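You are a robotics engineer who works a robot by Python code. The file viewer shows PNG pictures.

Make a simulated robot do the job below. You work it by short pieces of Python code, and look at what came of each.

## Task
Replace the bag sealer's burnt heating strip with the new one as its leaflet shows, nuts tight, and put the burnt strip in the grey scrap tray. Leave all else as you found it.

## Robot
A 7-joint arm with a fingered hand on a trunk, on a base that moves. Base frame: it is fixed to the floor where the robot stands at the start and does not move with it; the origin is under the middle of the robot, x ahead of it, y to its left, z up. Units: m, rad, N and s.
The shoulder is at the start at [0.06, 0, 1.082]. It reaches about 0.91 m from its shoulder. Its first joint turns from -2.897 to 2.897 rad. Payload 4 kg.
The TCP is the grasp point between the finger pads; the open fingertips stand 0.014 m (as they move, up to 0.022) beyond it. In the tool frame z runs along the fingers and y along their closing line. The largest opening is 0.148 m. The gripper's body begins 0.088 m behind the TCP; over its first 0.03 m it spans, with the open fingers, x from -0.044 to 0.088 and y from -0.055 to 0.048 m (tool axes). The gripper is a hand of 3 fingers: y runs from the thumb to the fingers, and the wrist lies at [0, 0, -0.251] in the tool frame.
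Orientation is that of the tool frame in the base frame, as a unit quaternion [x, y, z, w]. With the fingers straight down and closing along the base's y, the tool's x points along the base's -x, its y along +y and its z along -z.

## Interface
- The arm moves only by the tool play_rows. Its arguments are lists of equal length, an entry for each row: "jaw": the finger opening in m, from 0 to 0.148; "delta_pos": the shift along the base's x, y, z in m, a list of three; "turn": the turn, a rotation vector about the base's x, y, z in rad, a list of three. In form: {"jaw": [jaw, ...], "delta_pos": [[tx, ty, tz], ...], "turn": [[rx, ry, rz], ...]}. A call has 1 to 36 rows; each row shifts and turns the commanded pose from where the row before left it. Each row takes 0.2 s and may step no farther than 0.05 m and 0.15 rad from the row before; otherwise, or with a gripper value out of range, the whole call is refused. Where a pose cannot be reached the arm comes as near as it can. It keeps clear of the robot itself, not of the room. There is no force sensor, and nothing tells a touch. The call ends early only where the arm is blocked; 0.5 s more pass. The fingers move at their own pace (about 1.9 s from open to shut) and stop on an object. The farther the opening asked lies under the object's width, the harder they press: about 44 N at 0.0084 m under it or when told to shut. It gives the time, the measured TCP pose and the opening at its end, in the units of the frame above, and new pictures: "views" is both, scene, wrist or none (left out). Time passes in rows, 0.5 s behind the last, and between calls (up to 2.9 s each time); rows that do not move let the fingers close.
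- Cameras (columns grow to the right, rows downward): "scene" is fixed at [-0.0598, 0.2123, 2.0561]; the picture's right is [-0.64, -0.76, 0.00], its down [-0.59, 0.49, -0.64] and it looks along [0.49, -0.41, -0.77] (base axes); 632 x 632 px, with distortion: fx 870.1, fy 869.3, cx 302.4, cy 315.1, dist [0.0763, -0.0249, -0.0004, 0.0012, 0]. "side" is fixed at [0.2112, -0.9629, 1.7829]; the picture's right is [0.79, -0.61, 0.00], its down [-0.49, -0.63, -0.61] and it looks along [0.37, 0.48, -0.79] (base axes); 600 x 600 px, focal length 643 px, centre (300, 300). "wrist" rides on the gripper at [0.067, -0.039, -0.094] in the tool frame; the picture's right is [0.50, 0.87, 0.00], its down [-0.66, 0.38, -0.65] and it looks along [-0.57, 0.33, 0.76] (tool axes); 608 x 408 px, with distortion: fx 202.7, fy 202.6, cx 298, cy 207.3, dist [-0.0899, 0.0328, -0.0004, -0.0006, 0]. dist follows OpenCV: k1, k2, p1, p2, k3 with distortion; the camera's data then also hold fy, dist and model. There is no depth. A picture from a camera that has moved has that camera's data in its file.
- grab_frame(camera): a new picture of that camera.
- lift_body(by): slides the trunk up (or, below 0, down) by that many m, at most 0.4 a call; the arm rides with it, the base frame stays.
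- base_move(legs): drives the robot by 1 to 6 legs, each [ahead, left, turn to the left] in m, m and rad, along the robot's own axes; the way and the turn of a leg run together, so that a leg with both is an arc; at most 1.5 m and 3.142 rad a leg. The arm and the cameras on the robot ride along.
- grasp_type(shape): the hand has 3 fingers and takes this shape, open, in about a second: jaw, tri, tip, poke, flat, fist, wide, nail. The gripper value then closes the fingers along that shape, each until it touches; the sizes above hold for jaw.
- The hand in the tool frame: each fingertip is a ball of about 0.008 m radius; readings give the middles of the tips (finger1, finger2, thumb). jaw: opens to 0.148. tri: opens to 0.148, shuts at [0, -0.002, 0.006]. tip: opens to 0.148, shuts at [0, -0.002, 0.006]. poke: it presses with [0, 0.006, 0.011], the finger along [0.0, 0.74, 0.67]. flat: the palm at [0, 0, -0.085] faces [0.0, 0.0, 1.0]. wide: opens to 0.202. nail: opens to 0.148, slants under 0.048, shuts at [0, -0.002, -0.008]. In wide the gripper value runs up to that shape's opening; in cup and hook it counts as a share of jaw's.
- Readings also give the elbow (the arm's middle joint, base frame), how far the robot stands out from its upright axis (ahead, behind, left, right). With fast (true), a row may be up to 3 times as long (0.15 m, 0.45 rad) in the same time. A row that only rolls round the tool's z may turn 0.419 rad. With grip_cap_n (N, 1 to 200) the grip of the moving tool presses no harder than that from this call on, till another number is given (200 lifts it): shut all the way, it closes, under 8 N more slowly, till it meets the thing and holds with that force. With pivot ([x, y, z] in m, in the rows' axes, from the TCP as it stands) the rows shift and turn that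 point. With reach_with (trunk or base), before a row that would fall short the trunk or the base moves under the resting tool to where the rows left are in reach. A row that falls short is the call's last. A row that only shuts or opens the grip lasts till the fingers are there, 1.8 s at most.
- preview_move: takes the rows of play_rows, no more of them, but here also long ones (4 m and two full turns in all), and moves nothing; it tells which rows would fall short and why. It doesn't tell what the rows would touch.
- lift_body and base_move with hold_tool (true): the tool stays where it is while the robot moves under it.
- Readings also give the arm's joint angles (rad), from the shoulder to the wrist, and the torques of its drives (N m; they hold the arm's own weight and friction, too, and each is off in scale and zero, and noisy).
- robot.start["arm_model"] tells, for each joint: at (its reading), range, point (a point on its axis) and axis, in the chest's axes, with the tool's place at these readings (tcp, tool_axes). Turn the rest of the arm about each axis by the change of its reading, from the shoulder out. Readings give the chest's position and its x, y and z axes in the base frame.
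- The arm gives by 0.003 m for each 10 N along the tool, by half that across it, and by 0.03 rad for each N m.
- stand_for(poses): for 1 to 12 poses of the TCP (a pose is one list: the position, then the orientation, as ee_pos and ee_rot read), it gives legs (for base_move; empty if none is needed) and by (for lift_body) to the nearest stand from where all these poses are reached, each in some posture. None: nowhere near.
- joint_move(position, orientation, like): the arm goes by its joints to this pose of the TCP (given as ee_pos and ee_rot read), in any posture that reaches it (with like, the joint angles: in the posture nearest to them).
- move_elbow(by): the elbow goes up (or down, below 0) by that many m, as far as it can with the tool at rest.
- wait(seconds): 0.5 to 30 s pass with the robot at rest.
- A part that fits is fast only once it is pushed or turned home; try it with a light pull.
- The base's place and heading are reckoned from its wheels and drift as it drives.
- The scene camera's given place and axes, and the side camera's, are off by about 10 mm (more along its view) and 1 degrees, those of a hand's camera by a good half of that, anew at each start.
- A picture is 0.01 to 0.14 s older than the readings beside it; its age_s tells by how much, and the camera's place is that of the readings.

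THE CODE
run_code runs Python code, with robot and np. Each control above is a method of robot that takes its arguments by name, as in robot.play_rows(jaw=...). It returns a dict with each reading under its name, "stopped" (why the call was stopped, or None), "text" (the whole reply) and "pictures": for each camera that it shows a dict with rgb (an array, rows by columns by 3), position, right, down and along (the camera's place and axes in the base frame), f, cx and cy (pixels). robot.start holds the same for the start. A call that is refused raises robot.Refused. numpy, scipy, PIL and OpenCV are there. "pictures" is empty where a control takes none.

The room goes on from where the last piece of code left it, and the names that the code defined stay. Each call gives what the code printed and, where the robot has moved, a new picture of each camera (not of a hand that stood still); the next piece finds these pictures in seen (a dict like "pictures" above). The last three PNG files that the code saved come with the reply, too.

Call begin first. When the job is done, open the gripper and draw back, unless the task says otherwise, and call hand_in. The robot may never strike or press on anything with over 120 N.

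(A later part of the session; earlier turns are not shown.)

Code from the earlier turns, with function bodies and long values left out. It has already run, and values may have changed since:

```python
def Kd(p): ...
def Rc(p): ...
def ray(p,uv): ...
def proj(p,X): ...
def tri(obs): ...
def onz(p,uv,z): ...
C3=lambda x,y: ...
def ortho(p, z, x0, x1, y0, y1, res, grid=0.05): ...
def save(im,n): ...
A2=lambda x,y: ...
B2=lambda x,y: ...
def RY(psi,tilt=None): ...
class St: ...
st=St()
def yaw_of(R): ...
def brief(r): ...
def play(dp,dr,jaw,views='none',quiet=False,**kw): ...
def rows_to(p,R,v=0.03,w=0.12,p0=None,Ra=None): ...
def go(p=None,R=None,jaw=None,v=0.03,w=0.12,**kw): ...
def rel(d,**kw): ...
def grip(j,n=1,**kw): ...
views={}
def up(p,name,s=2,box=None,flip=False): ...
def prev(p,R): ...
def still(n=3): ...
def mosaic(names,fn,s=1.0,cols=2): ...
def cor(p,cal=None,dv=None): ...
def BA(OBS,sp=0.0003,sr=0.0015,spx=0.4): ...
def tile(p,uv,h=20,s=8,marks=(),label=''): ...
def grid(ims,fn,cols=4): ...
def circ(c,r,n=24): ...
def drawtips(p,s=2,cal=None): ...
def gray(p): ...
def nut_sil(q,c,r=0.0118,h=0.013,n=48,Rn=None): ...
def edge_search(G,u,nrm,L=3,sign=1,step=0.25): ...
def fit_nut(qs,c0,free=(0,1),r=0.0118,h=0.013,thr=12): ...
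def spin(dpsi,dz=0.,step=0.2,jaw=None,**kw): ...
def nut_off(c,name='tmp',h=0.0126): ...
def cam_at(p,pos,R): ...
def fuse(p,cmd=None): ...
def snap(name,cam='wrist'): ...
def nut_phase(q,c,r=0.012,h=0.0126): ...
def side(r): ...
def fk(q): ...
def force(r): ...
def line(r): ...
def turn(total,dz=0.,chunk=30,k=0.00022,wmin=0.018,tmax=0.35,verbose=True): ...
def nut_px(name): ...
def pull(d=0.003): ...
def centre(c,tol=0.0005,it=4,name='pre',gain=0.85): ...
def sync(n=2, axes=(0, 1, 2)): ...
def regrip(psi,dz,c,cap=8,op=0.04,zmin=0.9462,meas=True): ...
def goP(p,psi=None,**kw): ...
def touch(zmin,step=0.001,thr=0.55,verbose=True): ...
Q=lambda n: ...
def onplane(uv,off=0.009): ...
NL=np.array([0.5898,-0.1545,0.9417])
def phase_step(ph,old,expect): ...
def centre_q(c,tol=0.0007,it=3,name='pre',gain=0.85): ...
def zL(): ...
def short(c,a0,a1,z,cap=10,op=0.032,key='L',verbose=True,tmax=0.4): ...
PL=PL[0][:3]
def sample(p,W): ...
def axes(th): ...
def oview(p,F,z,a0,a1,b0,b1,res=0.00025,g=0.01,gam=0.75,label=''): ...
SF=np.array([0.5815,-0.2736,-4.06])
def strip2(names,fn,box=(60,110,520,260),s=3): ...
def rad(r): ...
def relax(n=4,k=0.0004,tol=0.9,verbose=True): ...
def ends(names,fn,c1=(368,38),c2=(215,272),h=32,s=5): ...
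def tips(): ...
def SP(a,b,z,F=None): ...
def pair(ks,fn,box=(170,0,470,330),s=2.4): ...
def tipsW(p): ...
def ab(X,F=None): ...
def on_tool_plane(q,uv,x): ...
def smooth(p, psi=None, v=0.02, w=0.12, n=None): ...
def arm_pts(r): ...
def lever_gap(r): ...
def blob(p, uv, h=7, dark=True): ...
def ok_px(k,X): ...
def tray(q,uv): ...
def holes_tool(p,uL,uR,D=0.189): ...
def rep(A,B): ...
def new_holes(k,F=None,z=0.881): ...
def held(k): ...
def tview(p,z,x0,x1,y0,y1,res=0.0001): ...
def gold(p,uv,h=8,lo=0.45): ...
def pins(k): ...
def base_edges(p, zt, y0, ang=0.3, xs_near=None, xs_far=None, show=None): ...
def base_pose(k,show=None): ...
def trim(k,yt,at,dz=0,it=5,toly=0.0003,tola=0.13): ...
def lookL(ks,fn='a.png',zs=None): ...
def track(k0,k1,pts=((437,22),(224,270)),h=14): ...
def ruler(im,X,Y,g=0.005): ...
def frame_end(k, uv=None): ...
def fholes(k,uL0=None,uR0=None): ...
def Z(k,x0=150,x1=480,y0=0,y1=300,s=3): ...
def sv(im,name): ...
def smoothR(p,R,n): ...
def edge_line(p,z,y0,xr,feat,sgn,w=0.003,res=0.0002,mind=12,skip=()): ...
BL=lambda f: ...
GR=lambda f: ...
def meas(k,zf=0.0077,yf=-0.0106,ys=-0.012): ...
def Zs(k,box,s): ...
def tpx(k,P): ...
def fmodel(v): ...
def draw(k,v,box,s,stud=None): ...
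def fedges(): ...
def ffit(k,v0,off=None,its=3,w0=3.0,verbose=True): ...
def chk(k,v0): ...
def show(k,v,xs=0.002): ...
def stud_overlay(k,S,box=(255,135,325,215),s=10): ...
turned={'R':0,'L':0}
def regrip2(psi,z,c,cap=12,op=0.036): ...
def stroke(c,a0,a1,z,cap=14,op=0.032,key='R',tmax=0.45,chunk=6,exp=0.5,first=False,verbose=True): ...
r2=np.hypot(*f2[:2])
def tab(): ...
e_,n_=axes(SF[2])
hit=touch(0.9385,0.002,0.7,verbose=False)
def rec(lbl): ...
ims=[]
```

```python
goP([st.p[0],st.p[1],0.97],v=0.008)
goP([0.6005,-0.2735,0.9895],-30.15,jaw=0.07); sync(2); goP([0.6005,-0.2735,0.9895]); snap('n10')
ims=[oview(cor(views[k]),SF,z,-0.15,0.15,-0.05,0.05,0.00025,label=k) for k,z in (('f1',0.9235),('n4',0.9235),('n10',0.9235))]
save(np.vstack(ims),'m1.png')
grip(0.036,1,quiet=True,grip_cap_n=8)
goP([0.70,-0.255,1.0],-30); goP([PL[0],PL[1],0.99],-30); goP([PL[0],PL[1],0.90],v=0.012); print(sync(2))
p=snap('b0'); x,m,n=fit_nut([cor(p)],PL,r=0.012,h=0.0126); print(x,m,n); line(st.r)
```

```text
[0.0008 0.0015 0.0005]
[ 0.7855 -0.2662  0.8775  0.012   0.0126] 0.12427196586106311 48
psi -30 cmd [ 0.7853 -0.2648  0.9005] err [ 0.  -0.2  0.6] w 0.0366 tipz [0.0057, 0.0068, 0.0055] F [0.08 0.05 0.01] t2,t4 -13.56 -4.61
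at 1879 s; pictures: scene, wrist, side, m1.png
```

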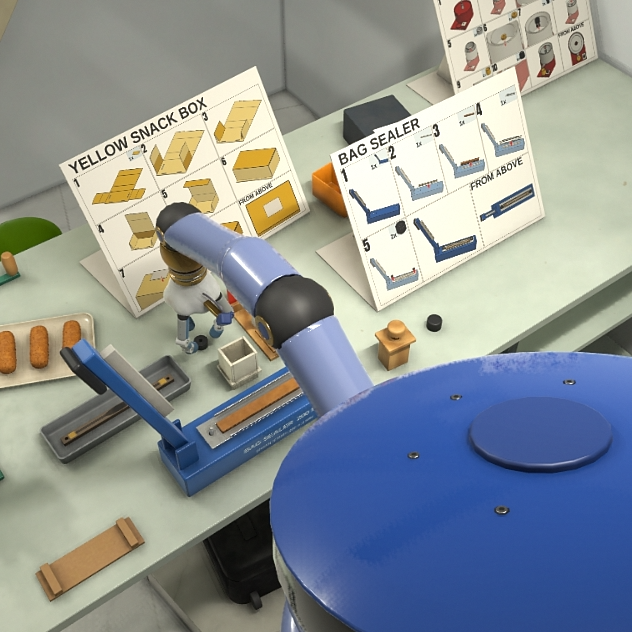

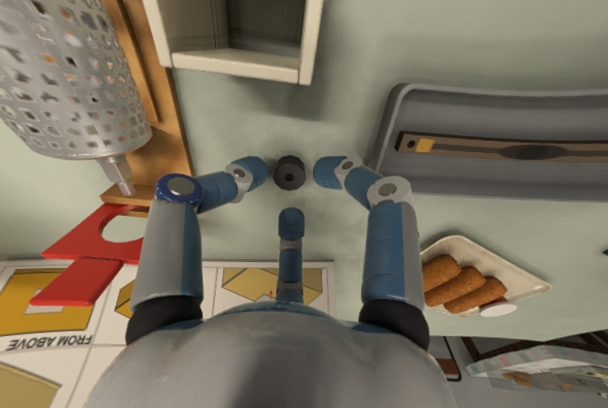

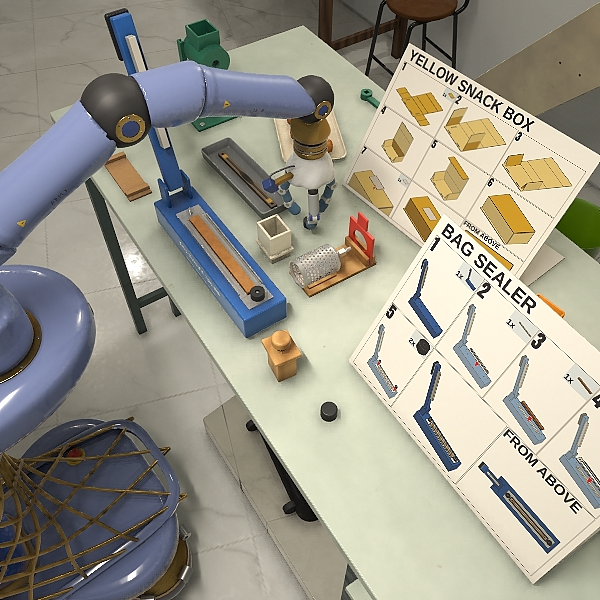

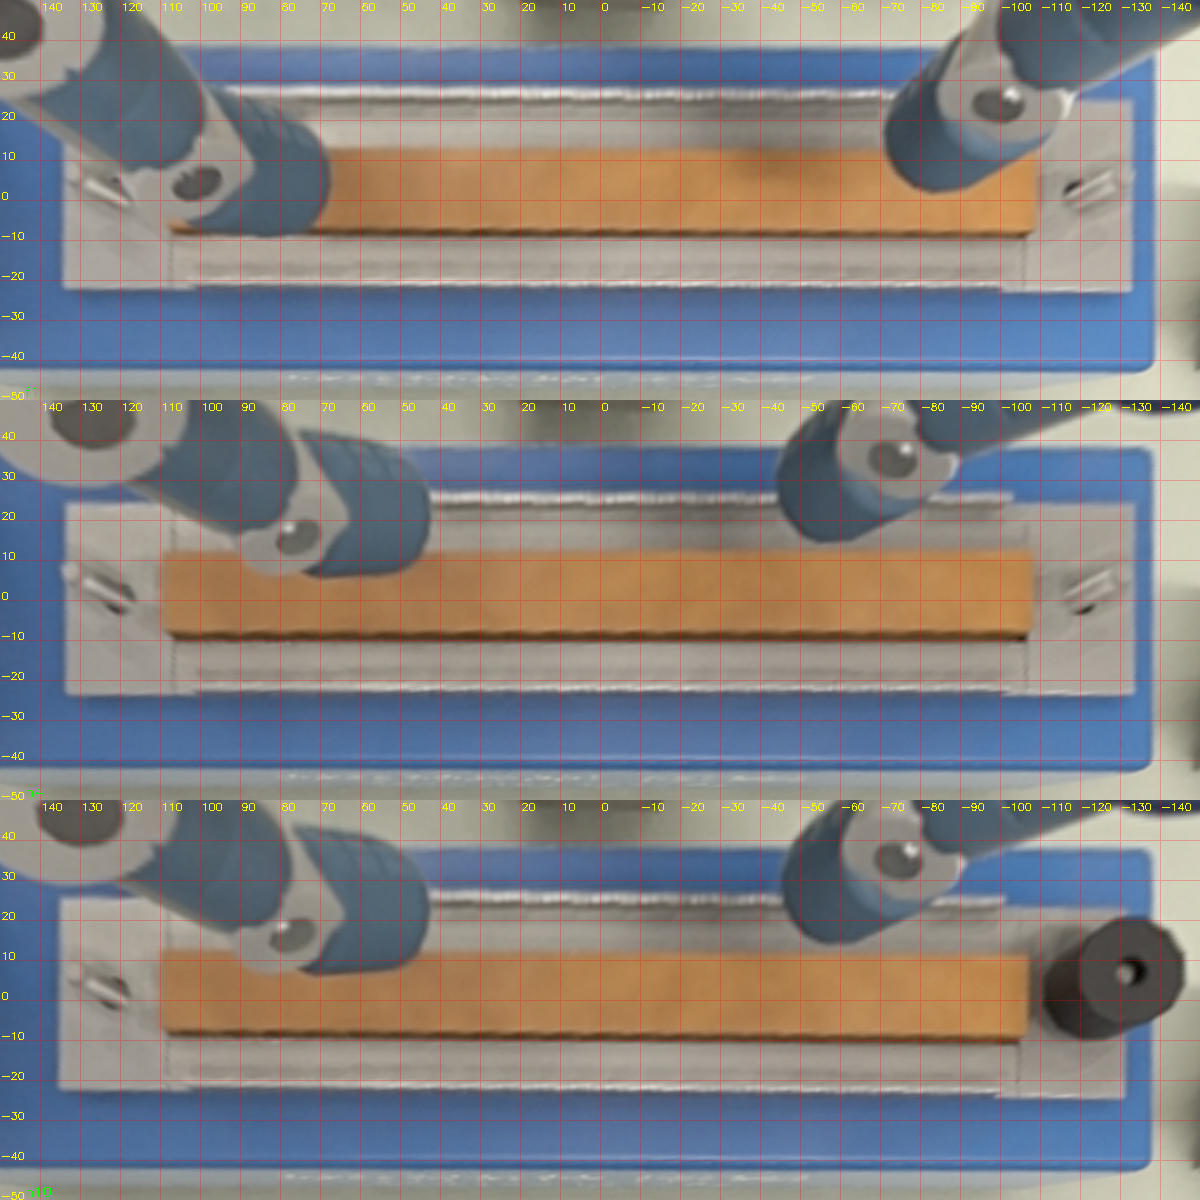

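```python
c=PL.copy(); c[:2]=x[:2]
goP([c[0],c[1],0.8805],v=0.006); centre(c)
grip(0.0,1,quiet=True,grip_cap_n=8); line(st.r); tips()
print(nut_px('b1'))
rel([0,0,0.008],v=0.004,quiet=True); line(st.r); print(nut_px('b2'))
smooth([PL[0],PL[1],0.99],-30,v=0.02)
smooth([0.592,-0.21,0.99],8,v=0.025); print('lever gap',lever_gap(st.r))
smooth([0.5902,-0.1536,0.975],8,v=0.015); print(sync(3)); goP([0.5902,-0.1536,0.972]); line(st.r); print('lever gap',lever_gap(st.r))
print(nut_px('b3'))
save(np.hstack([stud_overlay(k,NL) for k in ('b3','liftL')]),'m2.png')
```

```text
centred: off [-0.07 -0.12] nut [ 0.7852 -0.266   0.8775] cmd [ 0.7854 -0.2646  0.8805]
psi -30 cmd [ 0.7854 -0.2646  0.8805] err [-0.1 -1.6 -0.6] w 0.0211 tipz [0.0047, 0.0065, 0.0053] F [ 0.08 -0.01  0.  ] t2,t4 -13.63 -4.52
    tips [[15.8, 8.6, 4.7], [-14.6, 9.6, 6.5], [-0.5, -16.7, 5.3]]
(array([291.6377, 193.7938]), array([1.0095, 2.001 ]), 40)
psi -30 cmd [ 0.7854 -0.2646  0.8885] err [-1.2 -2.8 -1.7] w 0.0211 tipz [0.0047, 0.0065, 0.0053] F [0.24 0.04 0.01] t2,t4 -13.46 -4.82
(array([291.9014, 193.8722]), array([0.9758, 2.19  ]), 41)
lever gap 0.1270344964572394
[-0.0014 -0.0013  0.0003]
psi 8 cmd [ 0.5902 -0.1536  0.972 ] err [ 1.3 -0.9 -1.4] w 0.0199 tipz [0.0047, 0.005, 0.0056] F [-0.07  0.17  0.01] t2,t4 -8.23 -4.25
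lever gap 0.06670305110746075
(array([291.5209, 193.2956]), array([0.6785, 1.7238]), 36)
at 1890 s; pictures: scene, wrist, side, m2.png
```

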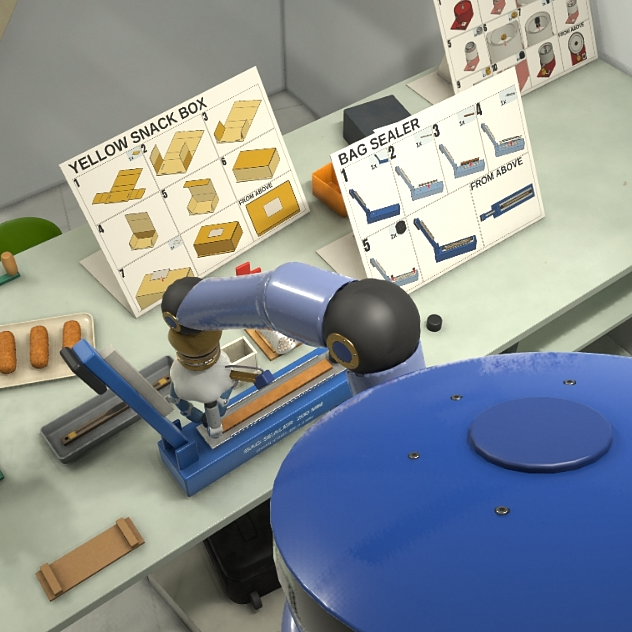

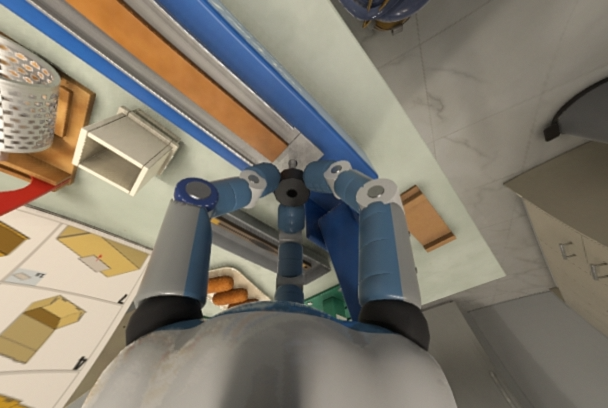

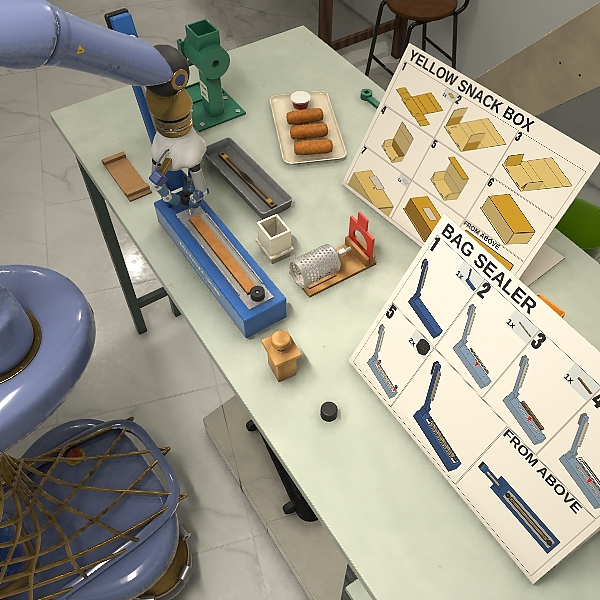

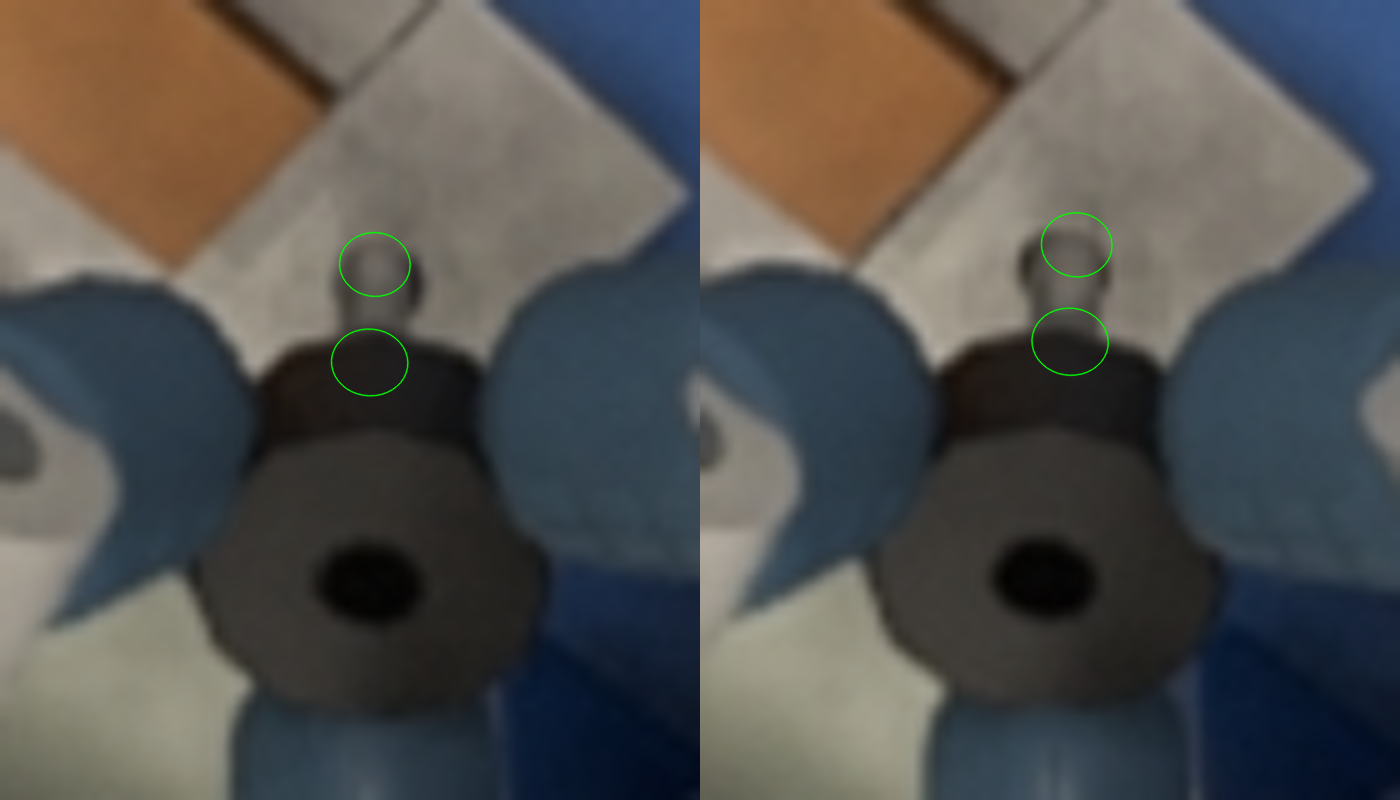

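```python
q=cor(views['b3']); S=onz(q,(255+37.5-0.45,135+27.2-0.45),0.9235); print(S,q['ee_pos'],st.p)
d=(S-q['ee_pos']-q['ee_R'].apply([0,0.0011,0.012]))[:2]; print(d*1000)
rel([d[0],d[1],0],quiet=True)
goP([st.p[0],st.p[1],0.965],v=0.004); line(st.r); print(nut_px('b4'))
save(np.hstack([stud_overlay(k,S) for k in ('b3','b4')]),'m2.png')
q=cor(views['b4']); print(q['ee_pos']+q['ee_R'].apply([0,0.0011,0.012]))
```

```text
[ 0.5905 -0.1533  0.9235] [ 0.5905 -0.1539  0.9714] [ 0.5902 -0.1536  0.972 ]
[ 0.2155 -0.5019]
psi 8 cmd [ 0.5904 -0.1541  0.965 ] err [ 0.5  0.1 -1.1] w 0.0199 tipz [0.0047, 0.005, 0.0056] F [-0.26  0.12  0.02] t2,t4 -8.26 -3.92
(array([292.035 , 193.4294]), array([0.5984, 2.0834]), 40)
[ 0.5907 -0.153   0.9523]
at 1892 s; pictures: scene, wrist, side, m2.png
```

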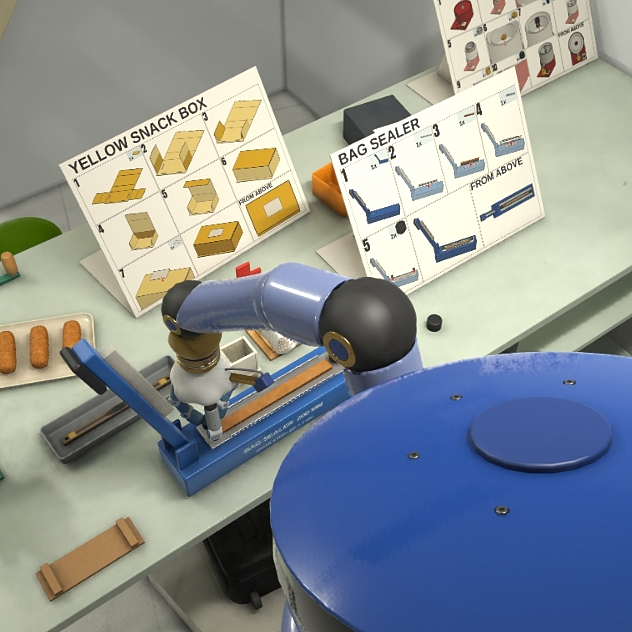

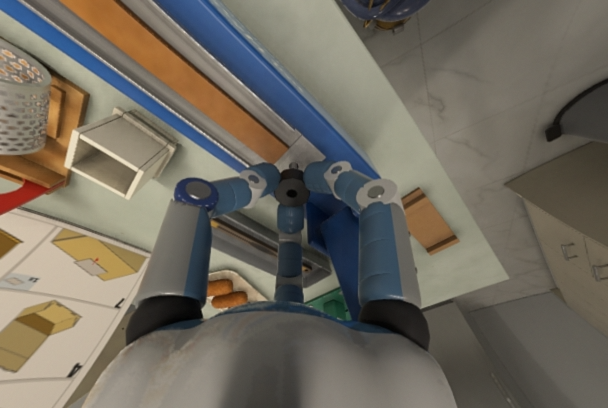

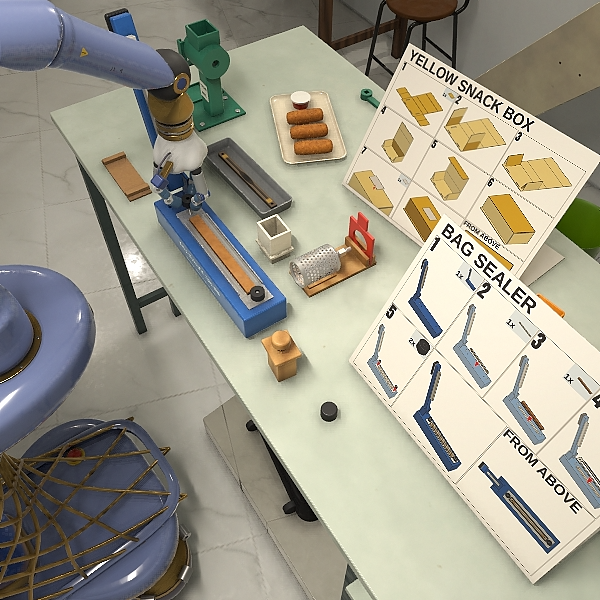

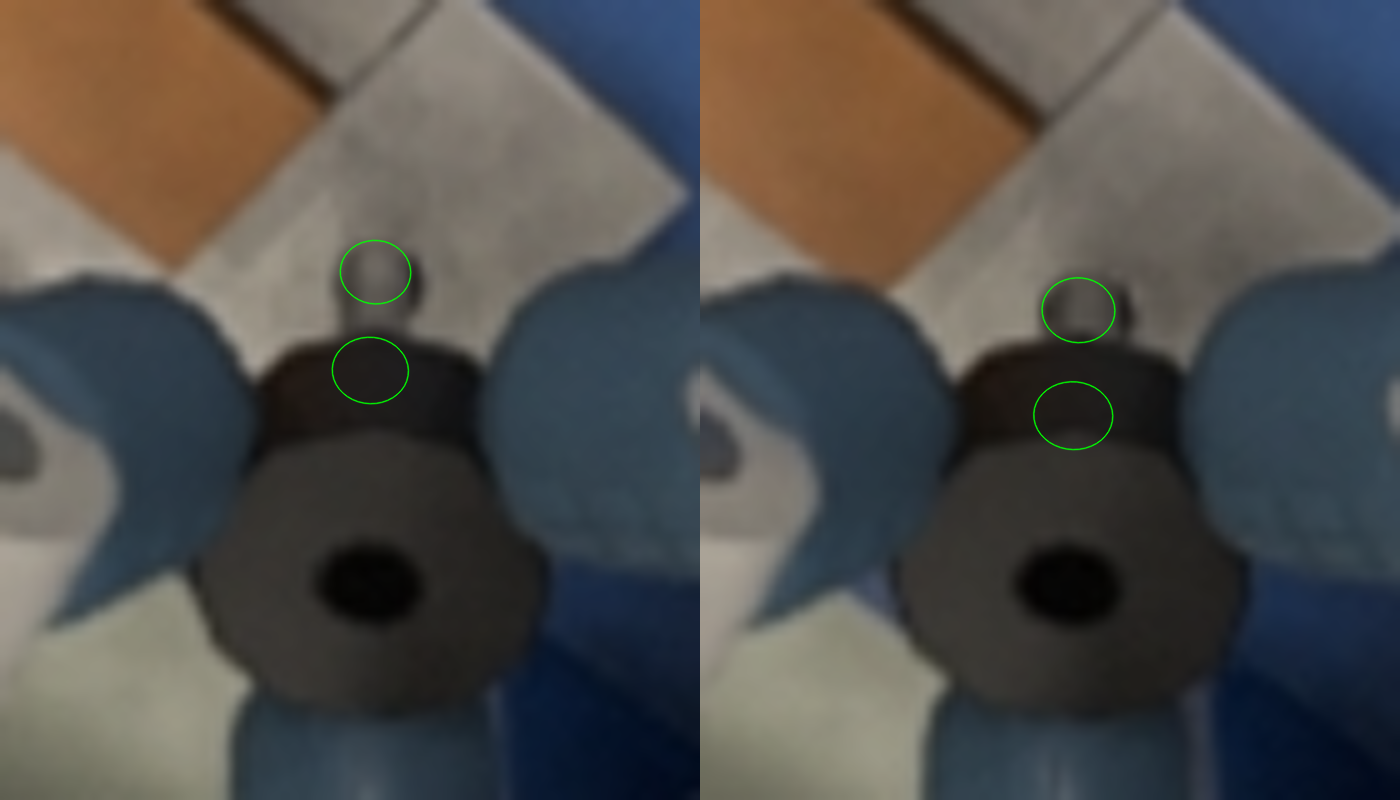

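```python
hit=touch(0.948,0.001,0.55); print(hit, nut_px('b5'))
```

```text
psi 8 cmd [ 0.5904 -0.1541  0.964 ] err [ 0.2 -1.2 -1.6] w 0.0199 tipz [0.0047, 0.005, 0.0056] F [-0.16  0.21  0.01] t2,t4 -7.83 -4.01
psi 8 cmd [ 0.5904 -0.1541  0.963 ] err [ 1.6 -0.2 -1.3] w 0.0199 tipz [0.0047, 0.005, 0.0056] F [-0.15  0.16  0.01] t2,t4 -7.88 -3.96
psi 8 cmd [ 0.5904 -0.1541  0.962 ] err [ 1.4 -0.2 -0.3] w 0.0199 tipz [0.0047, 0.005, 0.0056] F [ 0.06 -0.09  0.  ] t2,t4 -8.12 -4.03
psi 8 cmd [ 0.5904 -0.1541  0.961 ] err [ 0.9 -0.9 -0.8] w 0.0199 tipz [0.0047, 0.005, 0.0056] F [-0.03  0.18  0.01] t2,t4 -7.81 -4.0
psi 8 cmd [ 0.5904 -0.1541  0.96  ] err [ 0.8 -0.8  0. ] w 0.0199 tipz [0.0047, 0.005, 0.0056] F [-0.38  0.52  0.04] t2,t4 -7.78 -4.28
psi 8 cmd [ 0.5904 -0.1541  0.959 ] err [ 1.6  0.4 -0.5] w 0.02 tipz [0.0047, 0.005, 0.0056] F [0.02 0.09 0.01] t2,t4 -8.3 -3.96
psi 8 cmd [ 0.5904 -0.1541  0.958 ] err [ 1.  -0.5 -0.2] w 0.0204 tipz [0.0047, 0.0063, 0.005] F [ 0.02 -0.11 -0.02] t2,t4 -8.09 -3.83
psi 8 cmd [ 0.5904 -0.1541  0.957 ] err [ 1.7 -0.7 -0.5] w 0.021 tipz [0.0047, 0.0049, 0.005] F [-0.23 -0.44 -0.04] t2,t4 -8.36 -3.82
psi 8 cmd [ 0.5904 -0.1541  0.956 ] err [ 0.9 -0.8 -0.6] w 0.0208 tipz [0.0047, 0.0049, 0.005] F [0.08 0.01 0.  ] t2,t4 -8.26 -3.99
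psi 8 cmd [ 0.5904 -0.1541  0.955 ] err [ 0.5 -1.3 -0.5] w 0.0201 tipz [0.0047, 0.0049, 0.0062] F [-0.21  0.05  0.01] t2,t4 -8.08 -3.88
psi 8 cmd [ 0.5904 -0.1541  0.954 ] err [ 0.5 -1.3  0.5] w 0.0201 tipz [0.0047, 0.0049, 0.0062] F [-0.31  0.56  0.06] t2,t4 -7.88 -3.82
psi 8 cmd [ 0.5904 -0.1541  0.953 ] err [ 1.1 -0.4 -0.9] w 0.02 tipz [0.0049, 0.0049, 0.0062] F [0.09 0.16 0.01] t2,t4 -8.34 -3.98
psi 8 cmd [ 0.5904 -0.1541  0.952 ] err [ 1.1 -0.4  0.2] w 0.0206 tipz [0.0049, 0.0058, 0.0052] F [-0.02  0.08  0.01] t2,t4 -8.34 -4.07
psi 8 cmd [ 0.5904 -0.1541  0.951 ] err [ 2.2 -0.1  0.3] w 0.0206 tipz [0.0049, 0.0058, 0.0052] F [-0.17  0.26  0.01] t2,t4 -8.1 -3.9
psi 8 cmd [ 0.5904 -0.1541  0.95  ] err [ 1.1  0.1 -1.8] w 0.0206 tipz [0.0049, 0.0063, 0.0052] F [0.16 0.01 0.01] t2,t4 -8.3 -3.93
psi 8 cmd [ 0.5904 -0.1541  0.949 ] err [ 1.4 -0.4 -2.3] w 0.0196 tipz [0.0052, 0.0066, 0.0055] F [-0.52 -0.17  0.04] t2,t4 -8.54 -4.39
psi 8 cmd [ 0.5904 -0.1541  0.948 ] err [ 1.3 -0.1 -1.6] w 0.0219 tipz [0.0052, 0.0063, 0.0047] F [-1.14  0.15  0.06] t2,t4 -7.82 -4.0
False (array([291.557, 193.753]), array([1.0073, 1.9362]), 42)
at 1900 s; pictures: scene, wrist, side
```

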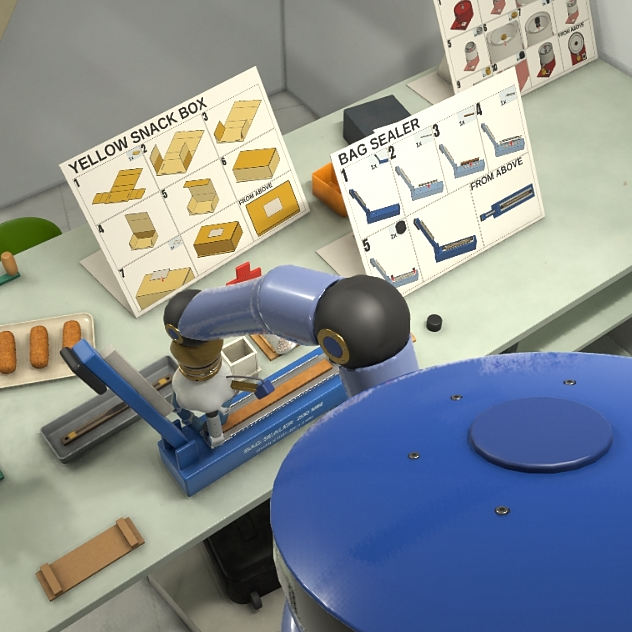

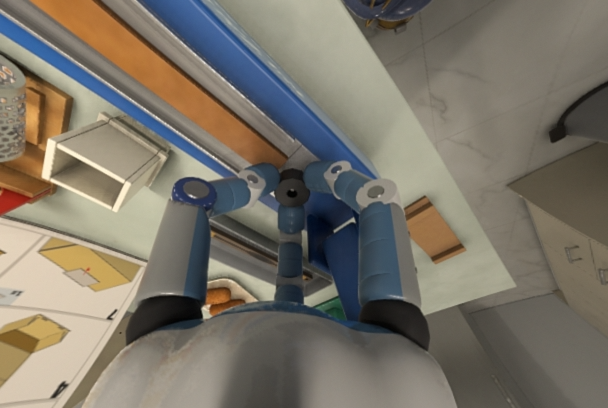

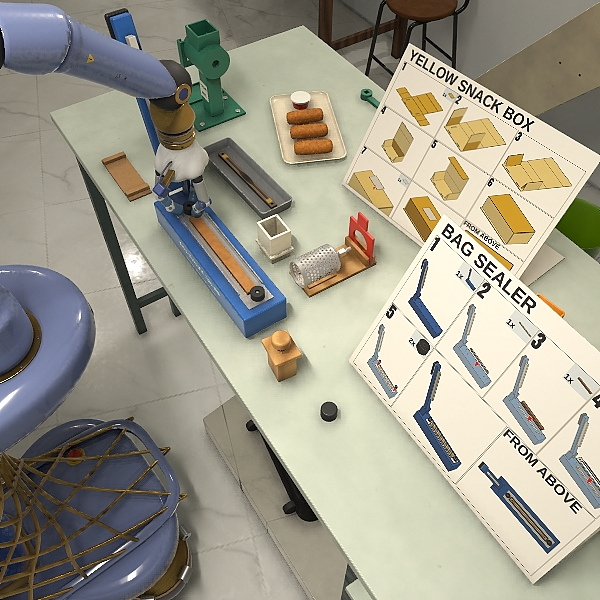

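```python
cL=np.array([0.5905,-0.1533,0.9462])
ok=turn(-23,chunk=12,wmin=0.015)
grip(0.032,1,quiet=True); p=snap('u2'); st.ph,amp=nut_phase(cor(p),cL); turned['L']=-22.; print(st.ph,amp,fit_nut([cor(p)],cL,r=0.012,h=0.0126))
for i in range(6):
    short(cL,8,-15,0.9492,cap=8); cL[2]=0.9464+turned['L']/360*0.0012
snap('ms','scene'); save(Zs('ms',(180,380,270,460),8),'m1.png')
```

```text
psi -4 cmd [ 0.5902 -0.1541  0.948 ] err [ 1.5 -0.2 -1.8] w 0.0217 tipz [0.0053, 0.0058, 0.0047] F [-0.13 -0.41  0.07] t2,t4 -8.23 -3.93
psi -15 cmd [ 0.5902 -0.1541  0.948 ] err [ 1.3 -1.3 -0.8] w 0.0216 tipz [0.0055, 0.0056, 0.0061] F [-0.53 -0.61 -0.  ] t2,t4 -8.18 -3.86
16.0 0.21 (array([ 0.5906, -0.1529,  0.9462,  0.012 ,  0.0126]), 0.2520999728774626, 43)
  turned -22.2 total -44 F [ 0.53  1.33 -0.01] t4 -4.33 zerr -0.4 nut [ 0.5904 -0.1535  0.9462]
  turned -16.6 total -61 F [-0.15 -0.31  0.04] t4 -4.59 zerr -0.3 nut [ 0.5902 -0.1535  0.9463]
  turned -23.0 total -84 F [-0.32  0.    0.03] t4 -4.49 zerr 0.2 nut [ 0.59   -0.1532  0.9462]
  turned -19.5 total -103 F [ 0.05 -0.08  0.05] t4 -4.59 zerr -1.0 nut [ 0.5899 -0.1532  0.9461]
  turned -19.5 total -123 F [-0.32  0.28  0.08] t4 -4.09 zerr -1.0 nut [ 0.5897 -0.1532  0.9461]
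  turned -21.6 total -144 F [ 0.18 -0.84 -0.02] t4 -3.98 zerr -0.8 nut [ 0.5895 -0.1534  0.946 ]
at 1935 s; pictures: scene, wrist, side, m1.png
```

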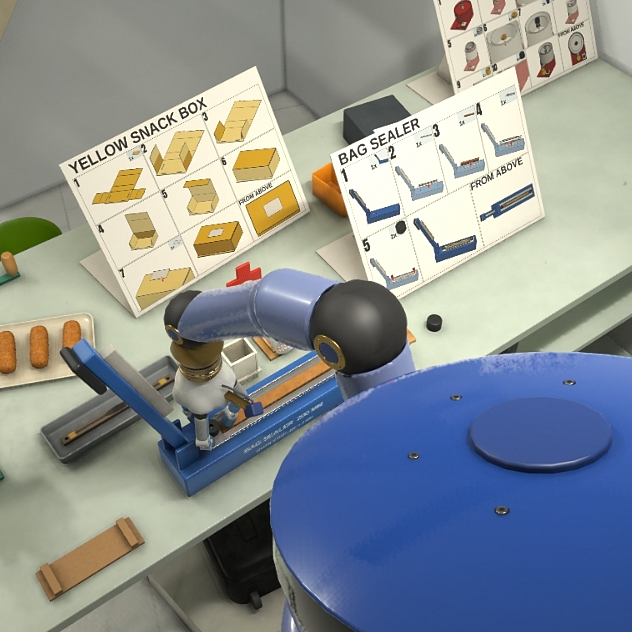

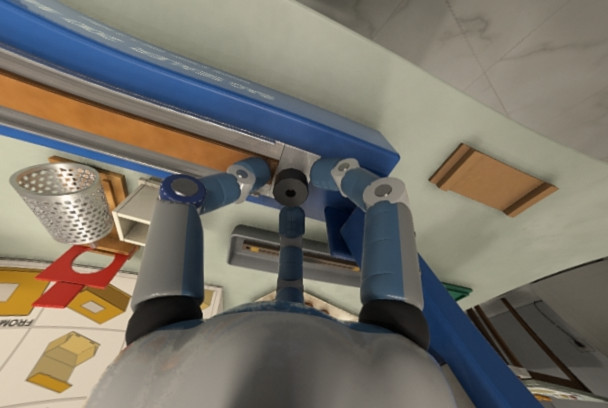

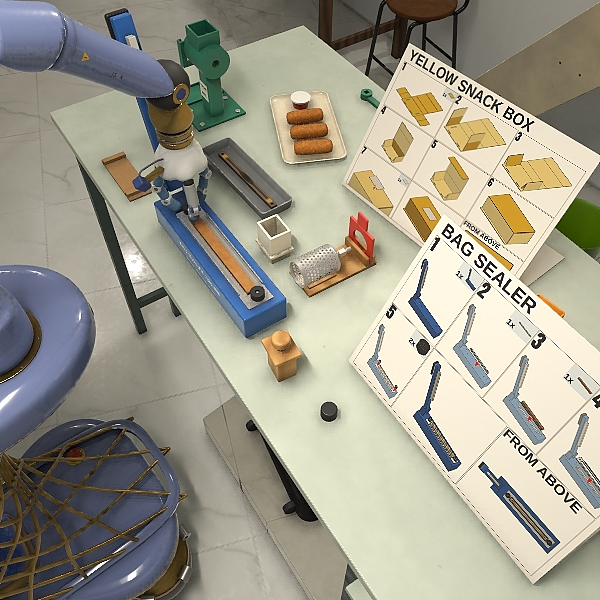

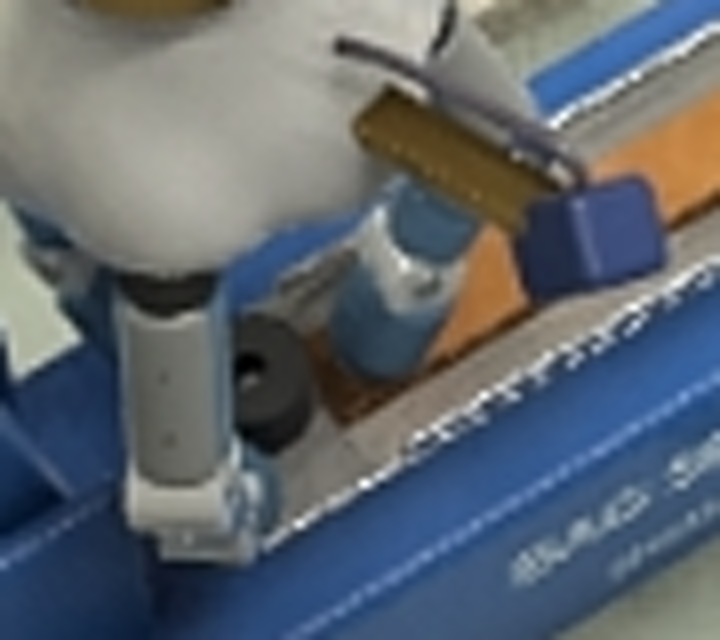

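```python
goP([st.p[0],st.p[1],0.949],-4); centre_q(cL); grip(0.0,1,quiet=True,grip_cap_n=8); line(st.r)
pull(0.002); rel([0,0,-0.002],quiet=True); grip(0.032,1,quiet=True)
p=snap('u2'); ph,amp=nut_phase(cor(p),cL); d=phase_step(ph,st.ph,0); st.ph=ph; turned['L']+=d; print(d)
for i in range(26):
    short(cL,8,-15,max(0.9468,cL[2]+0.003),cap=8); cL[2]=0.9464+turned['L']/360*0.0012
```

```text
psi -4 cmd [ 0.5895 -0.1536  0.949 ] err [ 1.7 -0.8 -0.5] w 0.0217 tipz [0.0058, 0.0054, 0.0059] F [0.34 0.74 0.01] t2,t4 -8.05 -3.91
psi -4 cmd [ 0.5895 -0.1536  0.951 ] err [ 1.6 -1.2 -1.8] w 0.0203 tipz [0.0058, 0.0054, 0.0063] F [ 1.68  1.27 -0.01] t2,t4 -9.68 -4.74
pull: px [289.8507 192.0989] [290.0069 191.9818] hand rose 0.7 mm
2.5
  turned -25.4 total -167 F [-0.11  0.17  0.07] t4 -4.61 zerr 1.0 nut [ 0.5897 -0.1538  0.9459]
  turned -16.2 total -184 F [ 0.37 -1.22  0.01] t4 -4.51 zerr 0.7 nut [ 0.5895 -0.1537  0.9458]
  turned -22.8 total -206 F [-0.63 -0.02  0.01] t4 -4.37 zerr 0.3 nut [ 0.5896 -0.1536  0.9458]
  turned -19.3 total -226 F [-0.63  0.21  0.06] t4 -4.82 zerr 1.1 nut [ 0.5898 -0.1536  0.9457]
  turned -18.4 total -244 F [ 0.07 -0.2   0.06] t4 -4.25 zerr -0.6 nut [ 0.5897 -0.1538  0.9456]
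  turned -23.5 total -268 F [-3.15 -0.57  0.06] t4 -5.38 zerr 0.6 nut [ 0.5897 -0.1535  0.9456]
  turned -22.3 total -290 F [ 0.98 -1.41 -0.01] t4 -4.29 zerr -1.2 nut [ 0.5898 -0.1537  0.9455]
  turned -21.7 total -312 F [-0.4   0.02  0.04] t4 -4.74 zerr 0.9 nut [ 0.5899 -0.1534  0.9454]
  turned -18.2 total -330 F [ 0.82 -1.19 -0.03] t4 -4.35 zerr 0.2 nut [ 0.5901 -0.1534  0.9454]
  turned -24.4 total -354 F [-0.7  -0.28  0.06] t4 -3.95 zerr -0.9 nut [ 0.5898 -0.1535  0.9453]
  turned -21.1 total -375 F [-0.3  -1.17 -0.02] t4 -4.53 zerr 0.0 nut [ 0.5898 -0.1533  0.9452]
  turned -19.0 total -394 F [-0.33 -0.39  0.04] t4 -4.44 zerr 0.6 nut [ 0.5899 -0.1534  0.9451]
  turned -23.1 total -417 F [ 1.68 -1.82  0.05] t4 -4.29 zerr -0.7 nut [ 0.5898 -0.1535  0.9451]
  turned -21.4 total -439 F [-0.81  2.43 -0.01] t4 -4.99 zerr -0.0 nut [ 0.59   -0.1535  0.945 ]
  turned -18.9 total -458 F [-0.82 -0.78  0.04] t4 -4.31 zerr 0.1 nut [ 0.59   -0.1536  0.9449]
  turned -21.6 total -479 F [0.43 0.53 0.07] t4 -3.93 zerr -0.4 nut [ 0.5902 -0.1538  0.9449]
  turned -21.4 total -501 F [ 0.08 -0.22  0.04] t4 -4.32 zerr -1.4 nut [ 0.5902 -0.1536  0.9448]
  turned -20.2 total -521 F [-0.54 -0.06  0.04] t4 -4.62 zerr 0.3 nut [ 0.5901 -0.1534  0.9447]
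  turned -20.4 total -541 F [-0.65 -0.42 -0.  ] t4 -4.1 zerr -0.1 nut [ 0.5902 -0.1535  0.9447]
  turned -21.2 total -562 F [-0.61 -0.16  0.04] t4 -4.53 zerr 1.6 nut [ 0.5899 -0.1535  0.9446]
  turned -23.1 total -586 F [-1.97  1.54 -0.  ] t4 -5.54 zerr -0.6 nut [ 0.59   -0.1536  0.9445]
  turned -18.4 total -604 F [ 0.2  -0.48  0.05] t4 -4.14 zerr -0.9 nut [ 0.59   -0.1535  0.9444]
  turned -24.3 total -628 F [-0.12  0.    0.05] t4 -3.91 zerr 0.2 nut [ 0.5899 -0.1534  0.9444]
  turned -20.6 total -649 F [-0.39 -0.75  0.06] t4 -4.16 zerr -0.2 nut [ 0.5902 -0.1532  0.9443]
  turned -21.3 total -670 F [-0.74 -0.04  0.04] t4 -4.75 zerr 0.7 nut [ 0.5899 -0.1536  0.9442]
  turned -21.1 total -691 F [-0.24  0.26 -0.02] t4 -4.31 zerr 0.1 nut [ 0.5901 -0.1535  0.9442]
at 2084 s; pictures: scene, wrist, side
```

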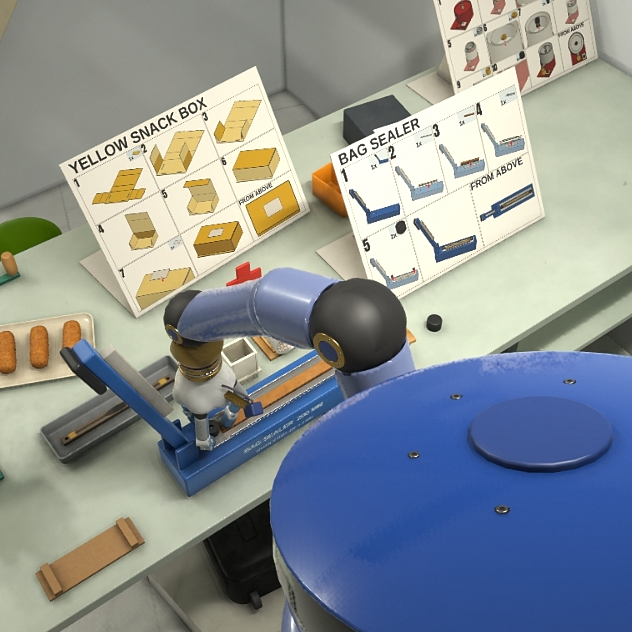

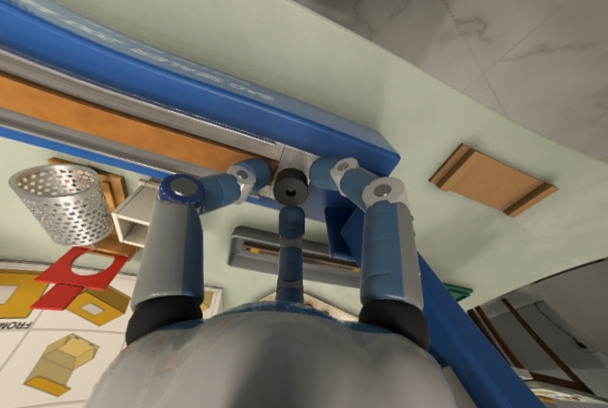

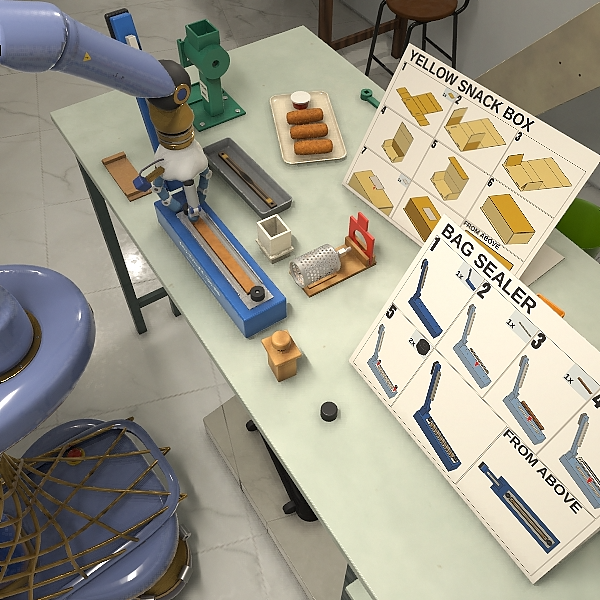

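```python
for i in range(30):
    short(cL,8,-15,max(0.9463,cL[2]+0.003),cap=9); cL[2]=0.9464+turned['L']/360*0.0012
```

```text
turned -21.8 total -713 F [-0.09 -0.16 -0.01] t4 -4.4 zerr -0.2 nut [ 0.5898 -0.1532  0.9441]
  turned -21.1 total -734 F [ 0.56 -0.3   0.01] t4 -4.48 zerr 0.7 nut [ 0.5897 -0.1533  0.944 ]
  turned -18.8 total -753 F [-0.01  0.07  0.08] t4 -4.59 zerr -0.6 nut [ 0.59   -0.1533  0.944 ]
  turned -22.0 total -775 F [-1.31 -2.23 -0.  ] t4 -4.69 zerr 0.8 nut [ 0.5898 -0.1533  0.9439]
  turned -21.5 total -796 F [0.43 0.05 0.07] t4 -4.4 zerr -0.5 nut [ 0.5898 -0.1535  0.9438]
  turned -16.8 total -813 F [-0.17 -0.4   0.03] t4 -4.1 zerr -0.7 nut [ 0.5898 -0.1534  0.9437]
  turned -24.1 total -837 F [-0.21 -0.14  0.03] t4 -4.67 zerr 0.4 nut [ 0.5898 -0.1533  0.9437]
  turned -21.9 total -859 F [-0.64  0.07  0.02] t4 -4.81 zerr 0.4 nut [ 0.59   -0.1532  0.9436]
  turned -19.8 total -879 F [0.39 0.02 0.02] t4 -4.61 zerr 0.6 nut [ 0.5902 -0.153   0.9435]
  turned -21.1 total -900 F [-0.14 -0.36  0.04] t4 -4.59 zerr -0.7 nut [ 0.5904 -0.1531  0.9435]
  turned -23.9 total -924 F [-0.01 -0.41 -0.01] t4 -4.6 zerr -0.2 nut [ 0.5904 -0.1532  0.9434]
  turned -19.7 total -944 F [-1.05 -0.13  0.1 ] t4 -4.08 zerr -1.1 nut [ 0.5903 -0.153   0.9433]
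  turned -21.0 total -965 F [ 0.84 -0.78 -0.02] t4 -3.95 zerr -0.3 nut [ 0.5904 -0.1532  0.9433]
  turned -23.5 total -988 F [0.66 1.03 0.05] t4 -3.57 zerr -0.9 nut [ 0.5903 -0.1533  0.9432]
  turned -20.6 total -1009 F [-0.54 -0.32  0.07] t4 -4.62 zerr 0.1 nut [ 0.5902 -0.1531  0.9431]
  turned -17.2 total -1026 F [-0.24 -0.45 -0.01] t4 -4.69 zerr 0.9 nut [ 0.59   -0.1531  0.943 ]
  turned -20.9 total -1047 F [ 0.76  0.19 -0.01] t4 -3.87 zerr -0.7 nut [ 0.5899 -0.153   0.943 ]
  turned -21.2 total -1068 F [-0.32  0.51 -0.02] t4 -4.39 zerr 0.3 nut [ 0.5898 -0.1529  0.9429]
  turned -19.8 total -1088 F [ 0.91 -1.22 -0.01] t4 -4.27 zerr 0.4 nut [ 0.5898 -0.153   0.9428]
  turned -20.6 total -1108 F [ 0.01 -0.05  0.06] t4 -4.02 zerr -0.2 nut [ 0.5898 -0.1528  0.9428]
  turned -20.4 total -1129 F [-0.65 -0.13  0.07] t4 -4.12 zerr 0.8 nut [ 0.5897 -0.153   0.9427]
  turned -19.7 total -1149 F [-0.37 -0.41  0.08] t4 -4.64 zerr -0.2 nut [ 0.5897 -0.1531  0.9426]
  turned -20.4 total -1169 F [-0.47 -0.04  0.04] t4 -4.81 zerr 0.6 nut [ 0.5898 -0.153   0.9426]
  turned -21.3 total -1190 F [-0.3  -0.61  0.08] t4 -4.79 zerr -1.5 nut [ 0.5901 -0.1528  0.9425]
  turned -19.5 total -1210 F [-1.26 -0.78  0.03] t4 -5.13 zerr 0.9 nut [ 0.5901 -0.153   0.9424]
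  turned -19.6 total -1229 F [ 0.81 -0.86 -0.01] t4 -4.15 zerr 0.7 nut [ 0.5904 -0.1531  0.9424]
  turned -21.0 total -1250 F [1.57 0.52 0.06] t4 -3.86 zerr -1.2 nut [ 0.5902 -0.1529  0.9423]
  turned -21.4 total -1272 F [-0.38 -0.57  0.05] t4 -4.69 zerr -0.2 nut [ 0.5903 -0.1531  0.9422]
  turned -19.1 total -1291 F [ 1.25 -1.6   0.09] t4 -3.75 zerr 0.4 nut [ 0.5902 -0.1531  0.9422]
  turned -21.5 total -1312 F [-0.59 -1.29 -0.01] t4 -4.63 zerr 0.6 nut [ 0.5902 -0.1532  0.9421]
at 2250 s; pictures: scene, wrist, side
```

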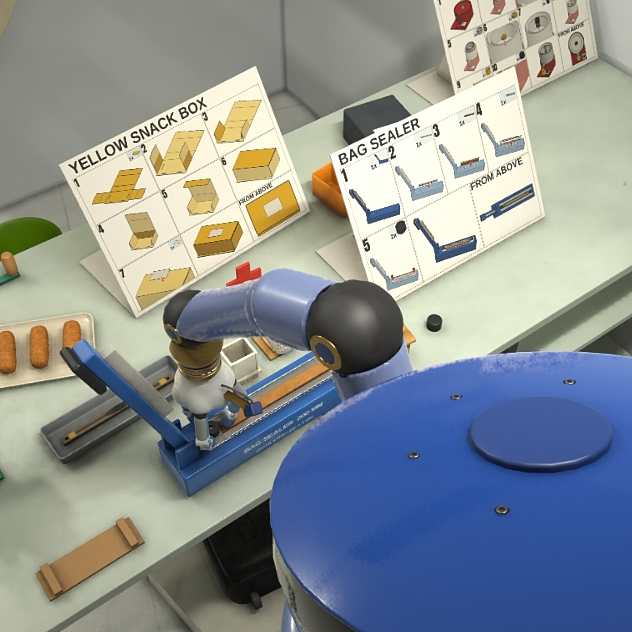

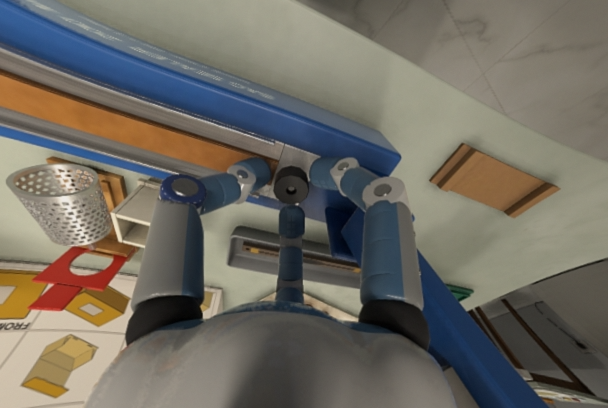

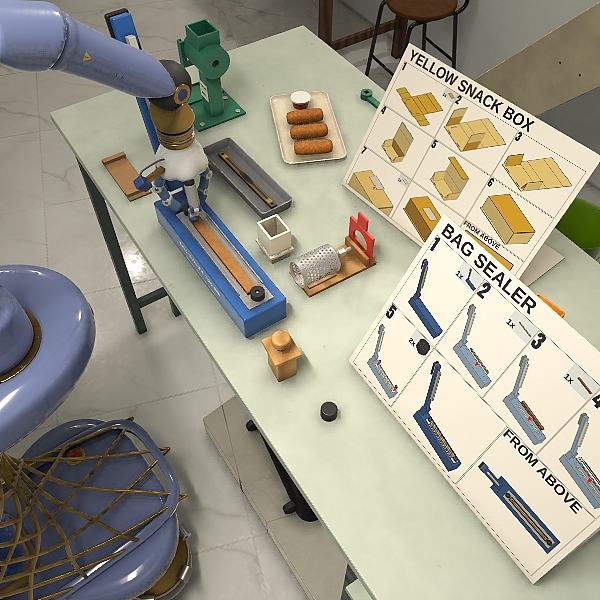

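```python
for i in range(12):
    d,T,ok=stroke(cL,8,-15,0.9459,cap=13,key='L',exp=0.6,tmax=0.3); cL[2]=0.9464+turned['L']/360*0.0012
    if not ok or abs(d)<6 or max(T)>0.15 or turned['L']<-1470: break
```

```text
hand -23 nut -22.5 (amp 0.16) total -1335 T [0.07, 0.05, 0.02, 0.1] F [-0.3  0.8] t4 -4.64 zerr -0.1 [[15.4, 8.5, 5.1], [-14.2, 9.0, 4.8], [0.2, -16.6, 5.3]] [ 0.5902 -0.1531]
  hand -23 nut -15.7 (amp 0.18) total -1351 T [0.07, 0.03, 0.09, 0.09] F [-0.7 -0.9] t4 -4.06 zerr -0.6 [[15.1, 7.3, 5.6], [-14.5, 8.0, 5.8], [0.2, -18.3, 5.7]] [ 0.5905 -0.1529]
  hand -23 nut -17.9 (amp 0.19) total -1368 T [0.09, 0.09, 0.08, 0.13] F [-0.7 -0.5] t4 -4.86 zerr -0.1 [[15.0, 6.6, 6.1], [-15.6, 9.1, 5.1], [0.3, -16.5, 6.0]] [ 0.5903 -0.1531]
  hand -23 nut -15.5 (amp 0.23) total -1384 T [0.02, 0.09, 0.12, 0.09] F [1.3 1.5] t4 -4.08 zerr 0.4 [[15.3, 8.5, 4.3], [-14.2, 9.2, 4.4], [-0.8, -17.5, 5.2]] [ 0.5903 -0.1529]
  hand -23 nut -9.4 (amp 0.20) total -1393 T [0.07, 0.14, 0.09, 0.14] F [-1.2 -0.6] t4 -4.17 zerr -0.8 [[15.1, 7.2, 4.3], [-13.4, 10.9, 5.7], [-0.1, -17.0, 5.9]] [ 0.5901 -0.153 ]
  hand -23 nut -12.5 (amp 0.27) total -1406 T [0.06, 0.13, 0.18, 0.19] F [-0.6 -0.4] t4 -4.58 zerr 0.1 [[15.1, 8.3, 6.2], [-13.0, 9.4, 6.3], [-0.2, -17.1, 6.0]] [ 0.59   -0.1532]
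at 2290 s; pictures: scene, wrist, side
```

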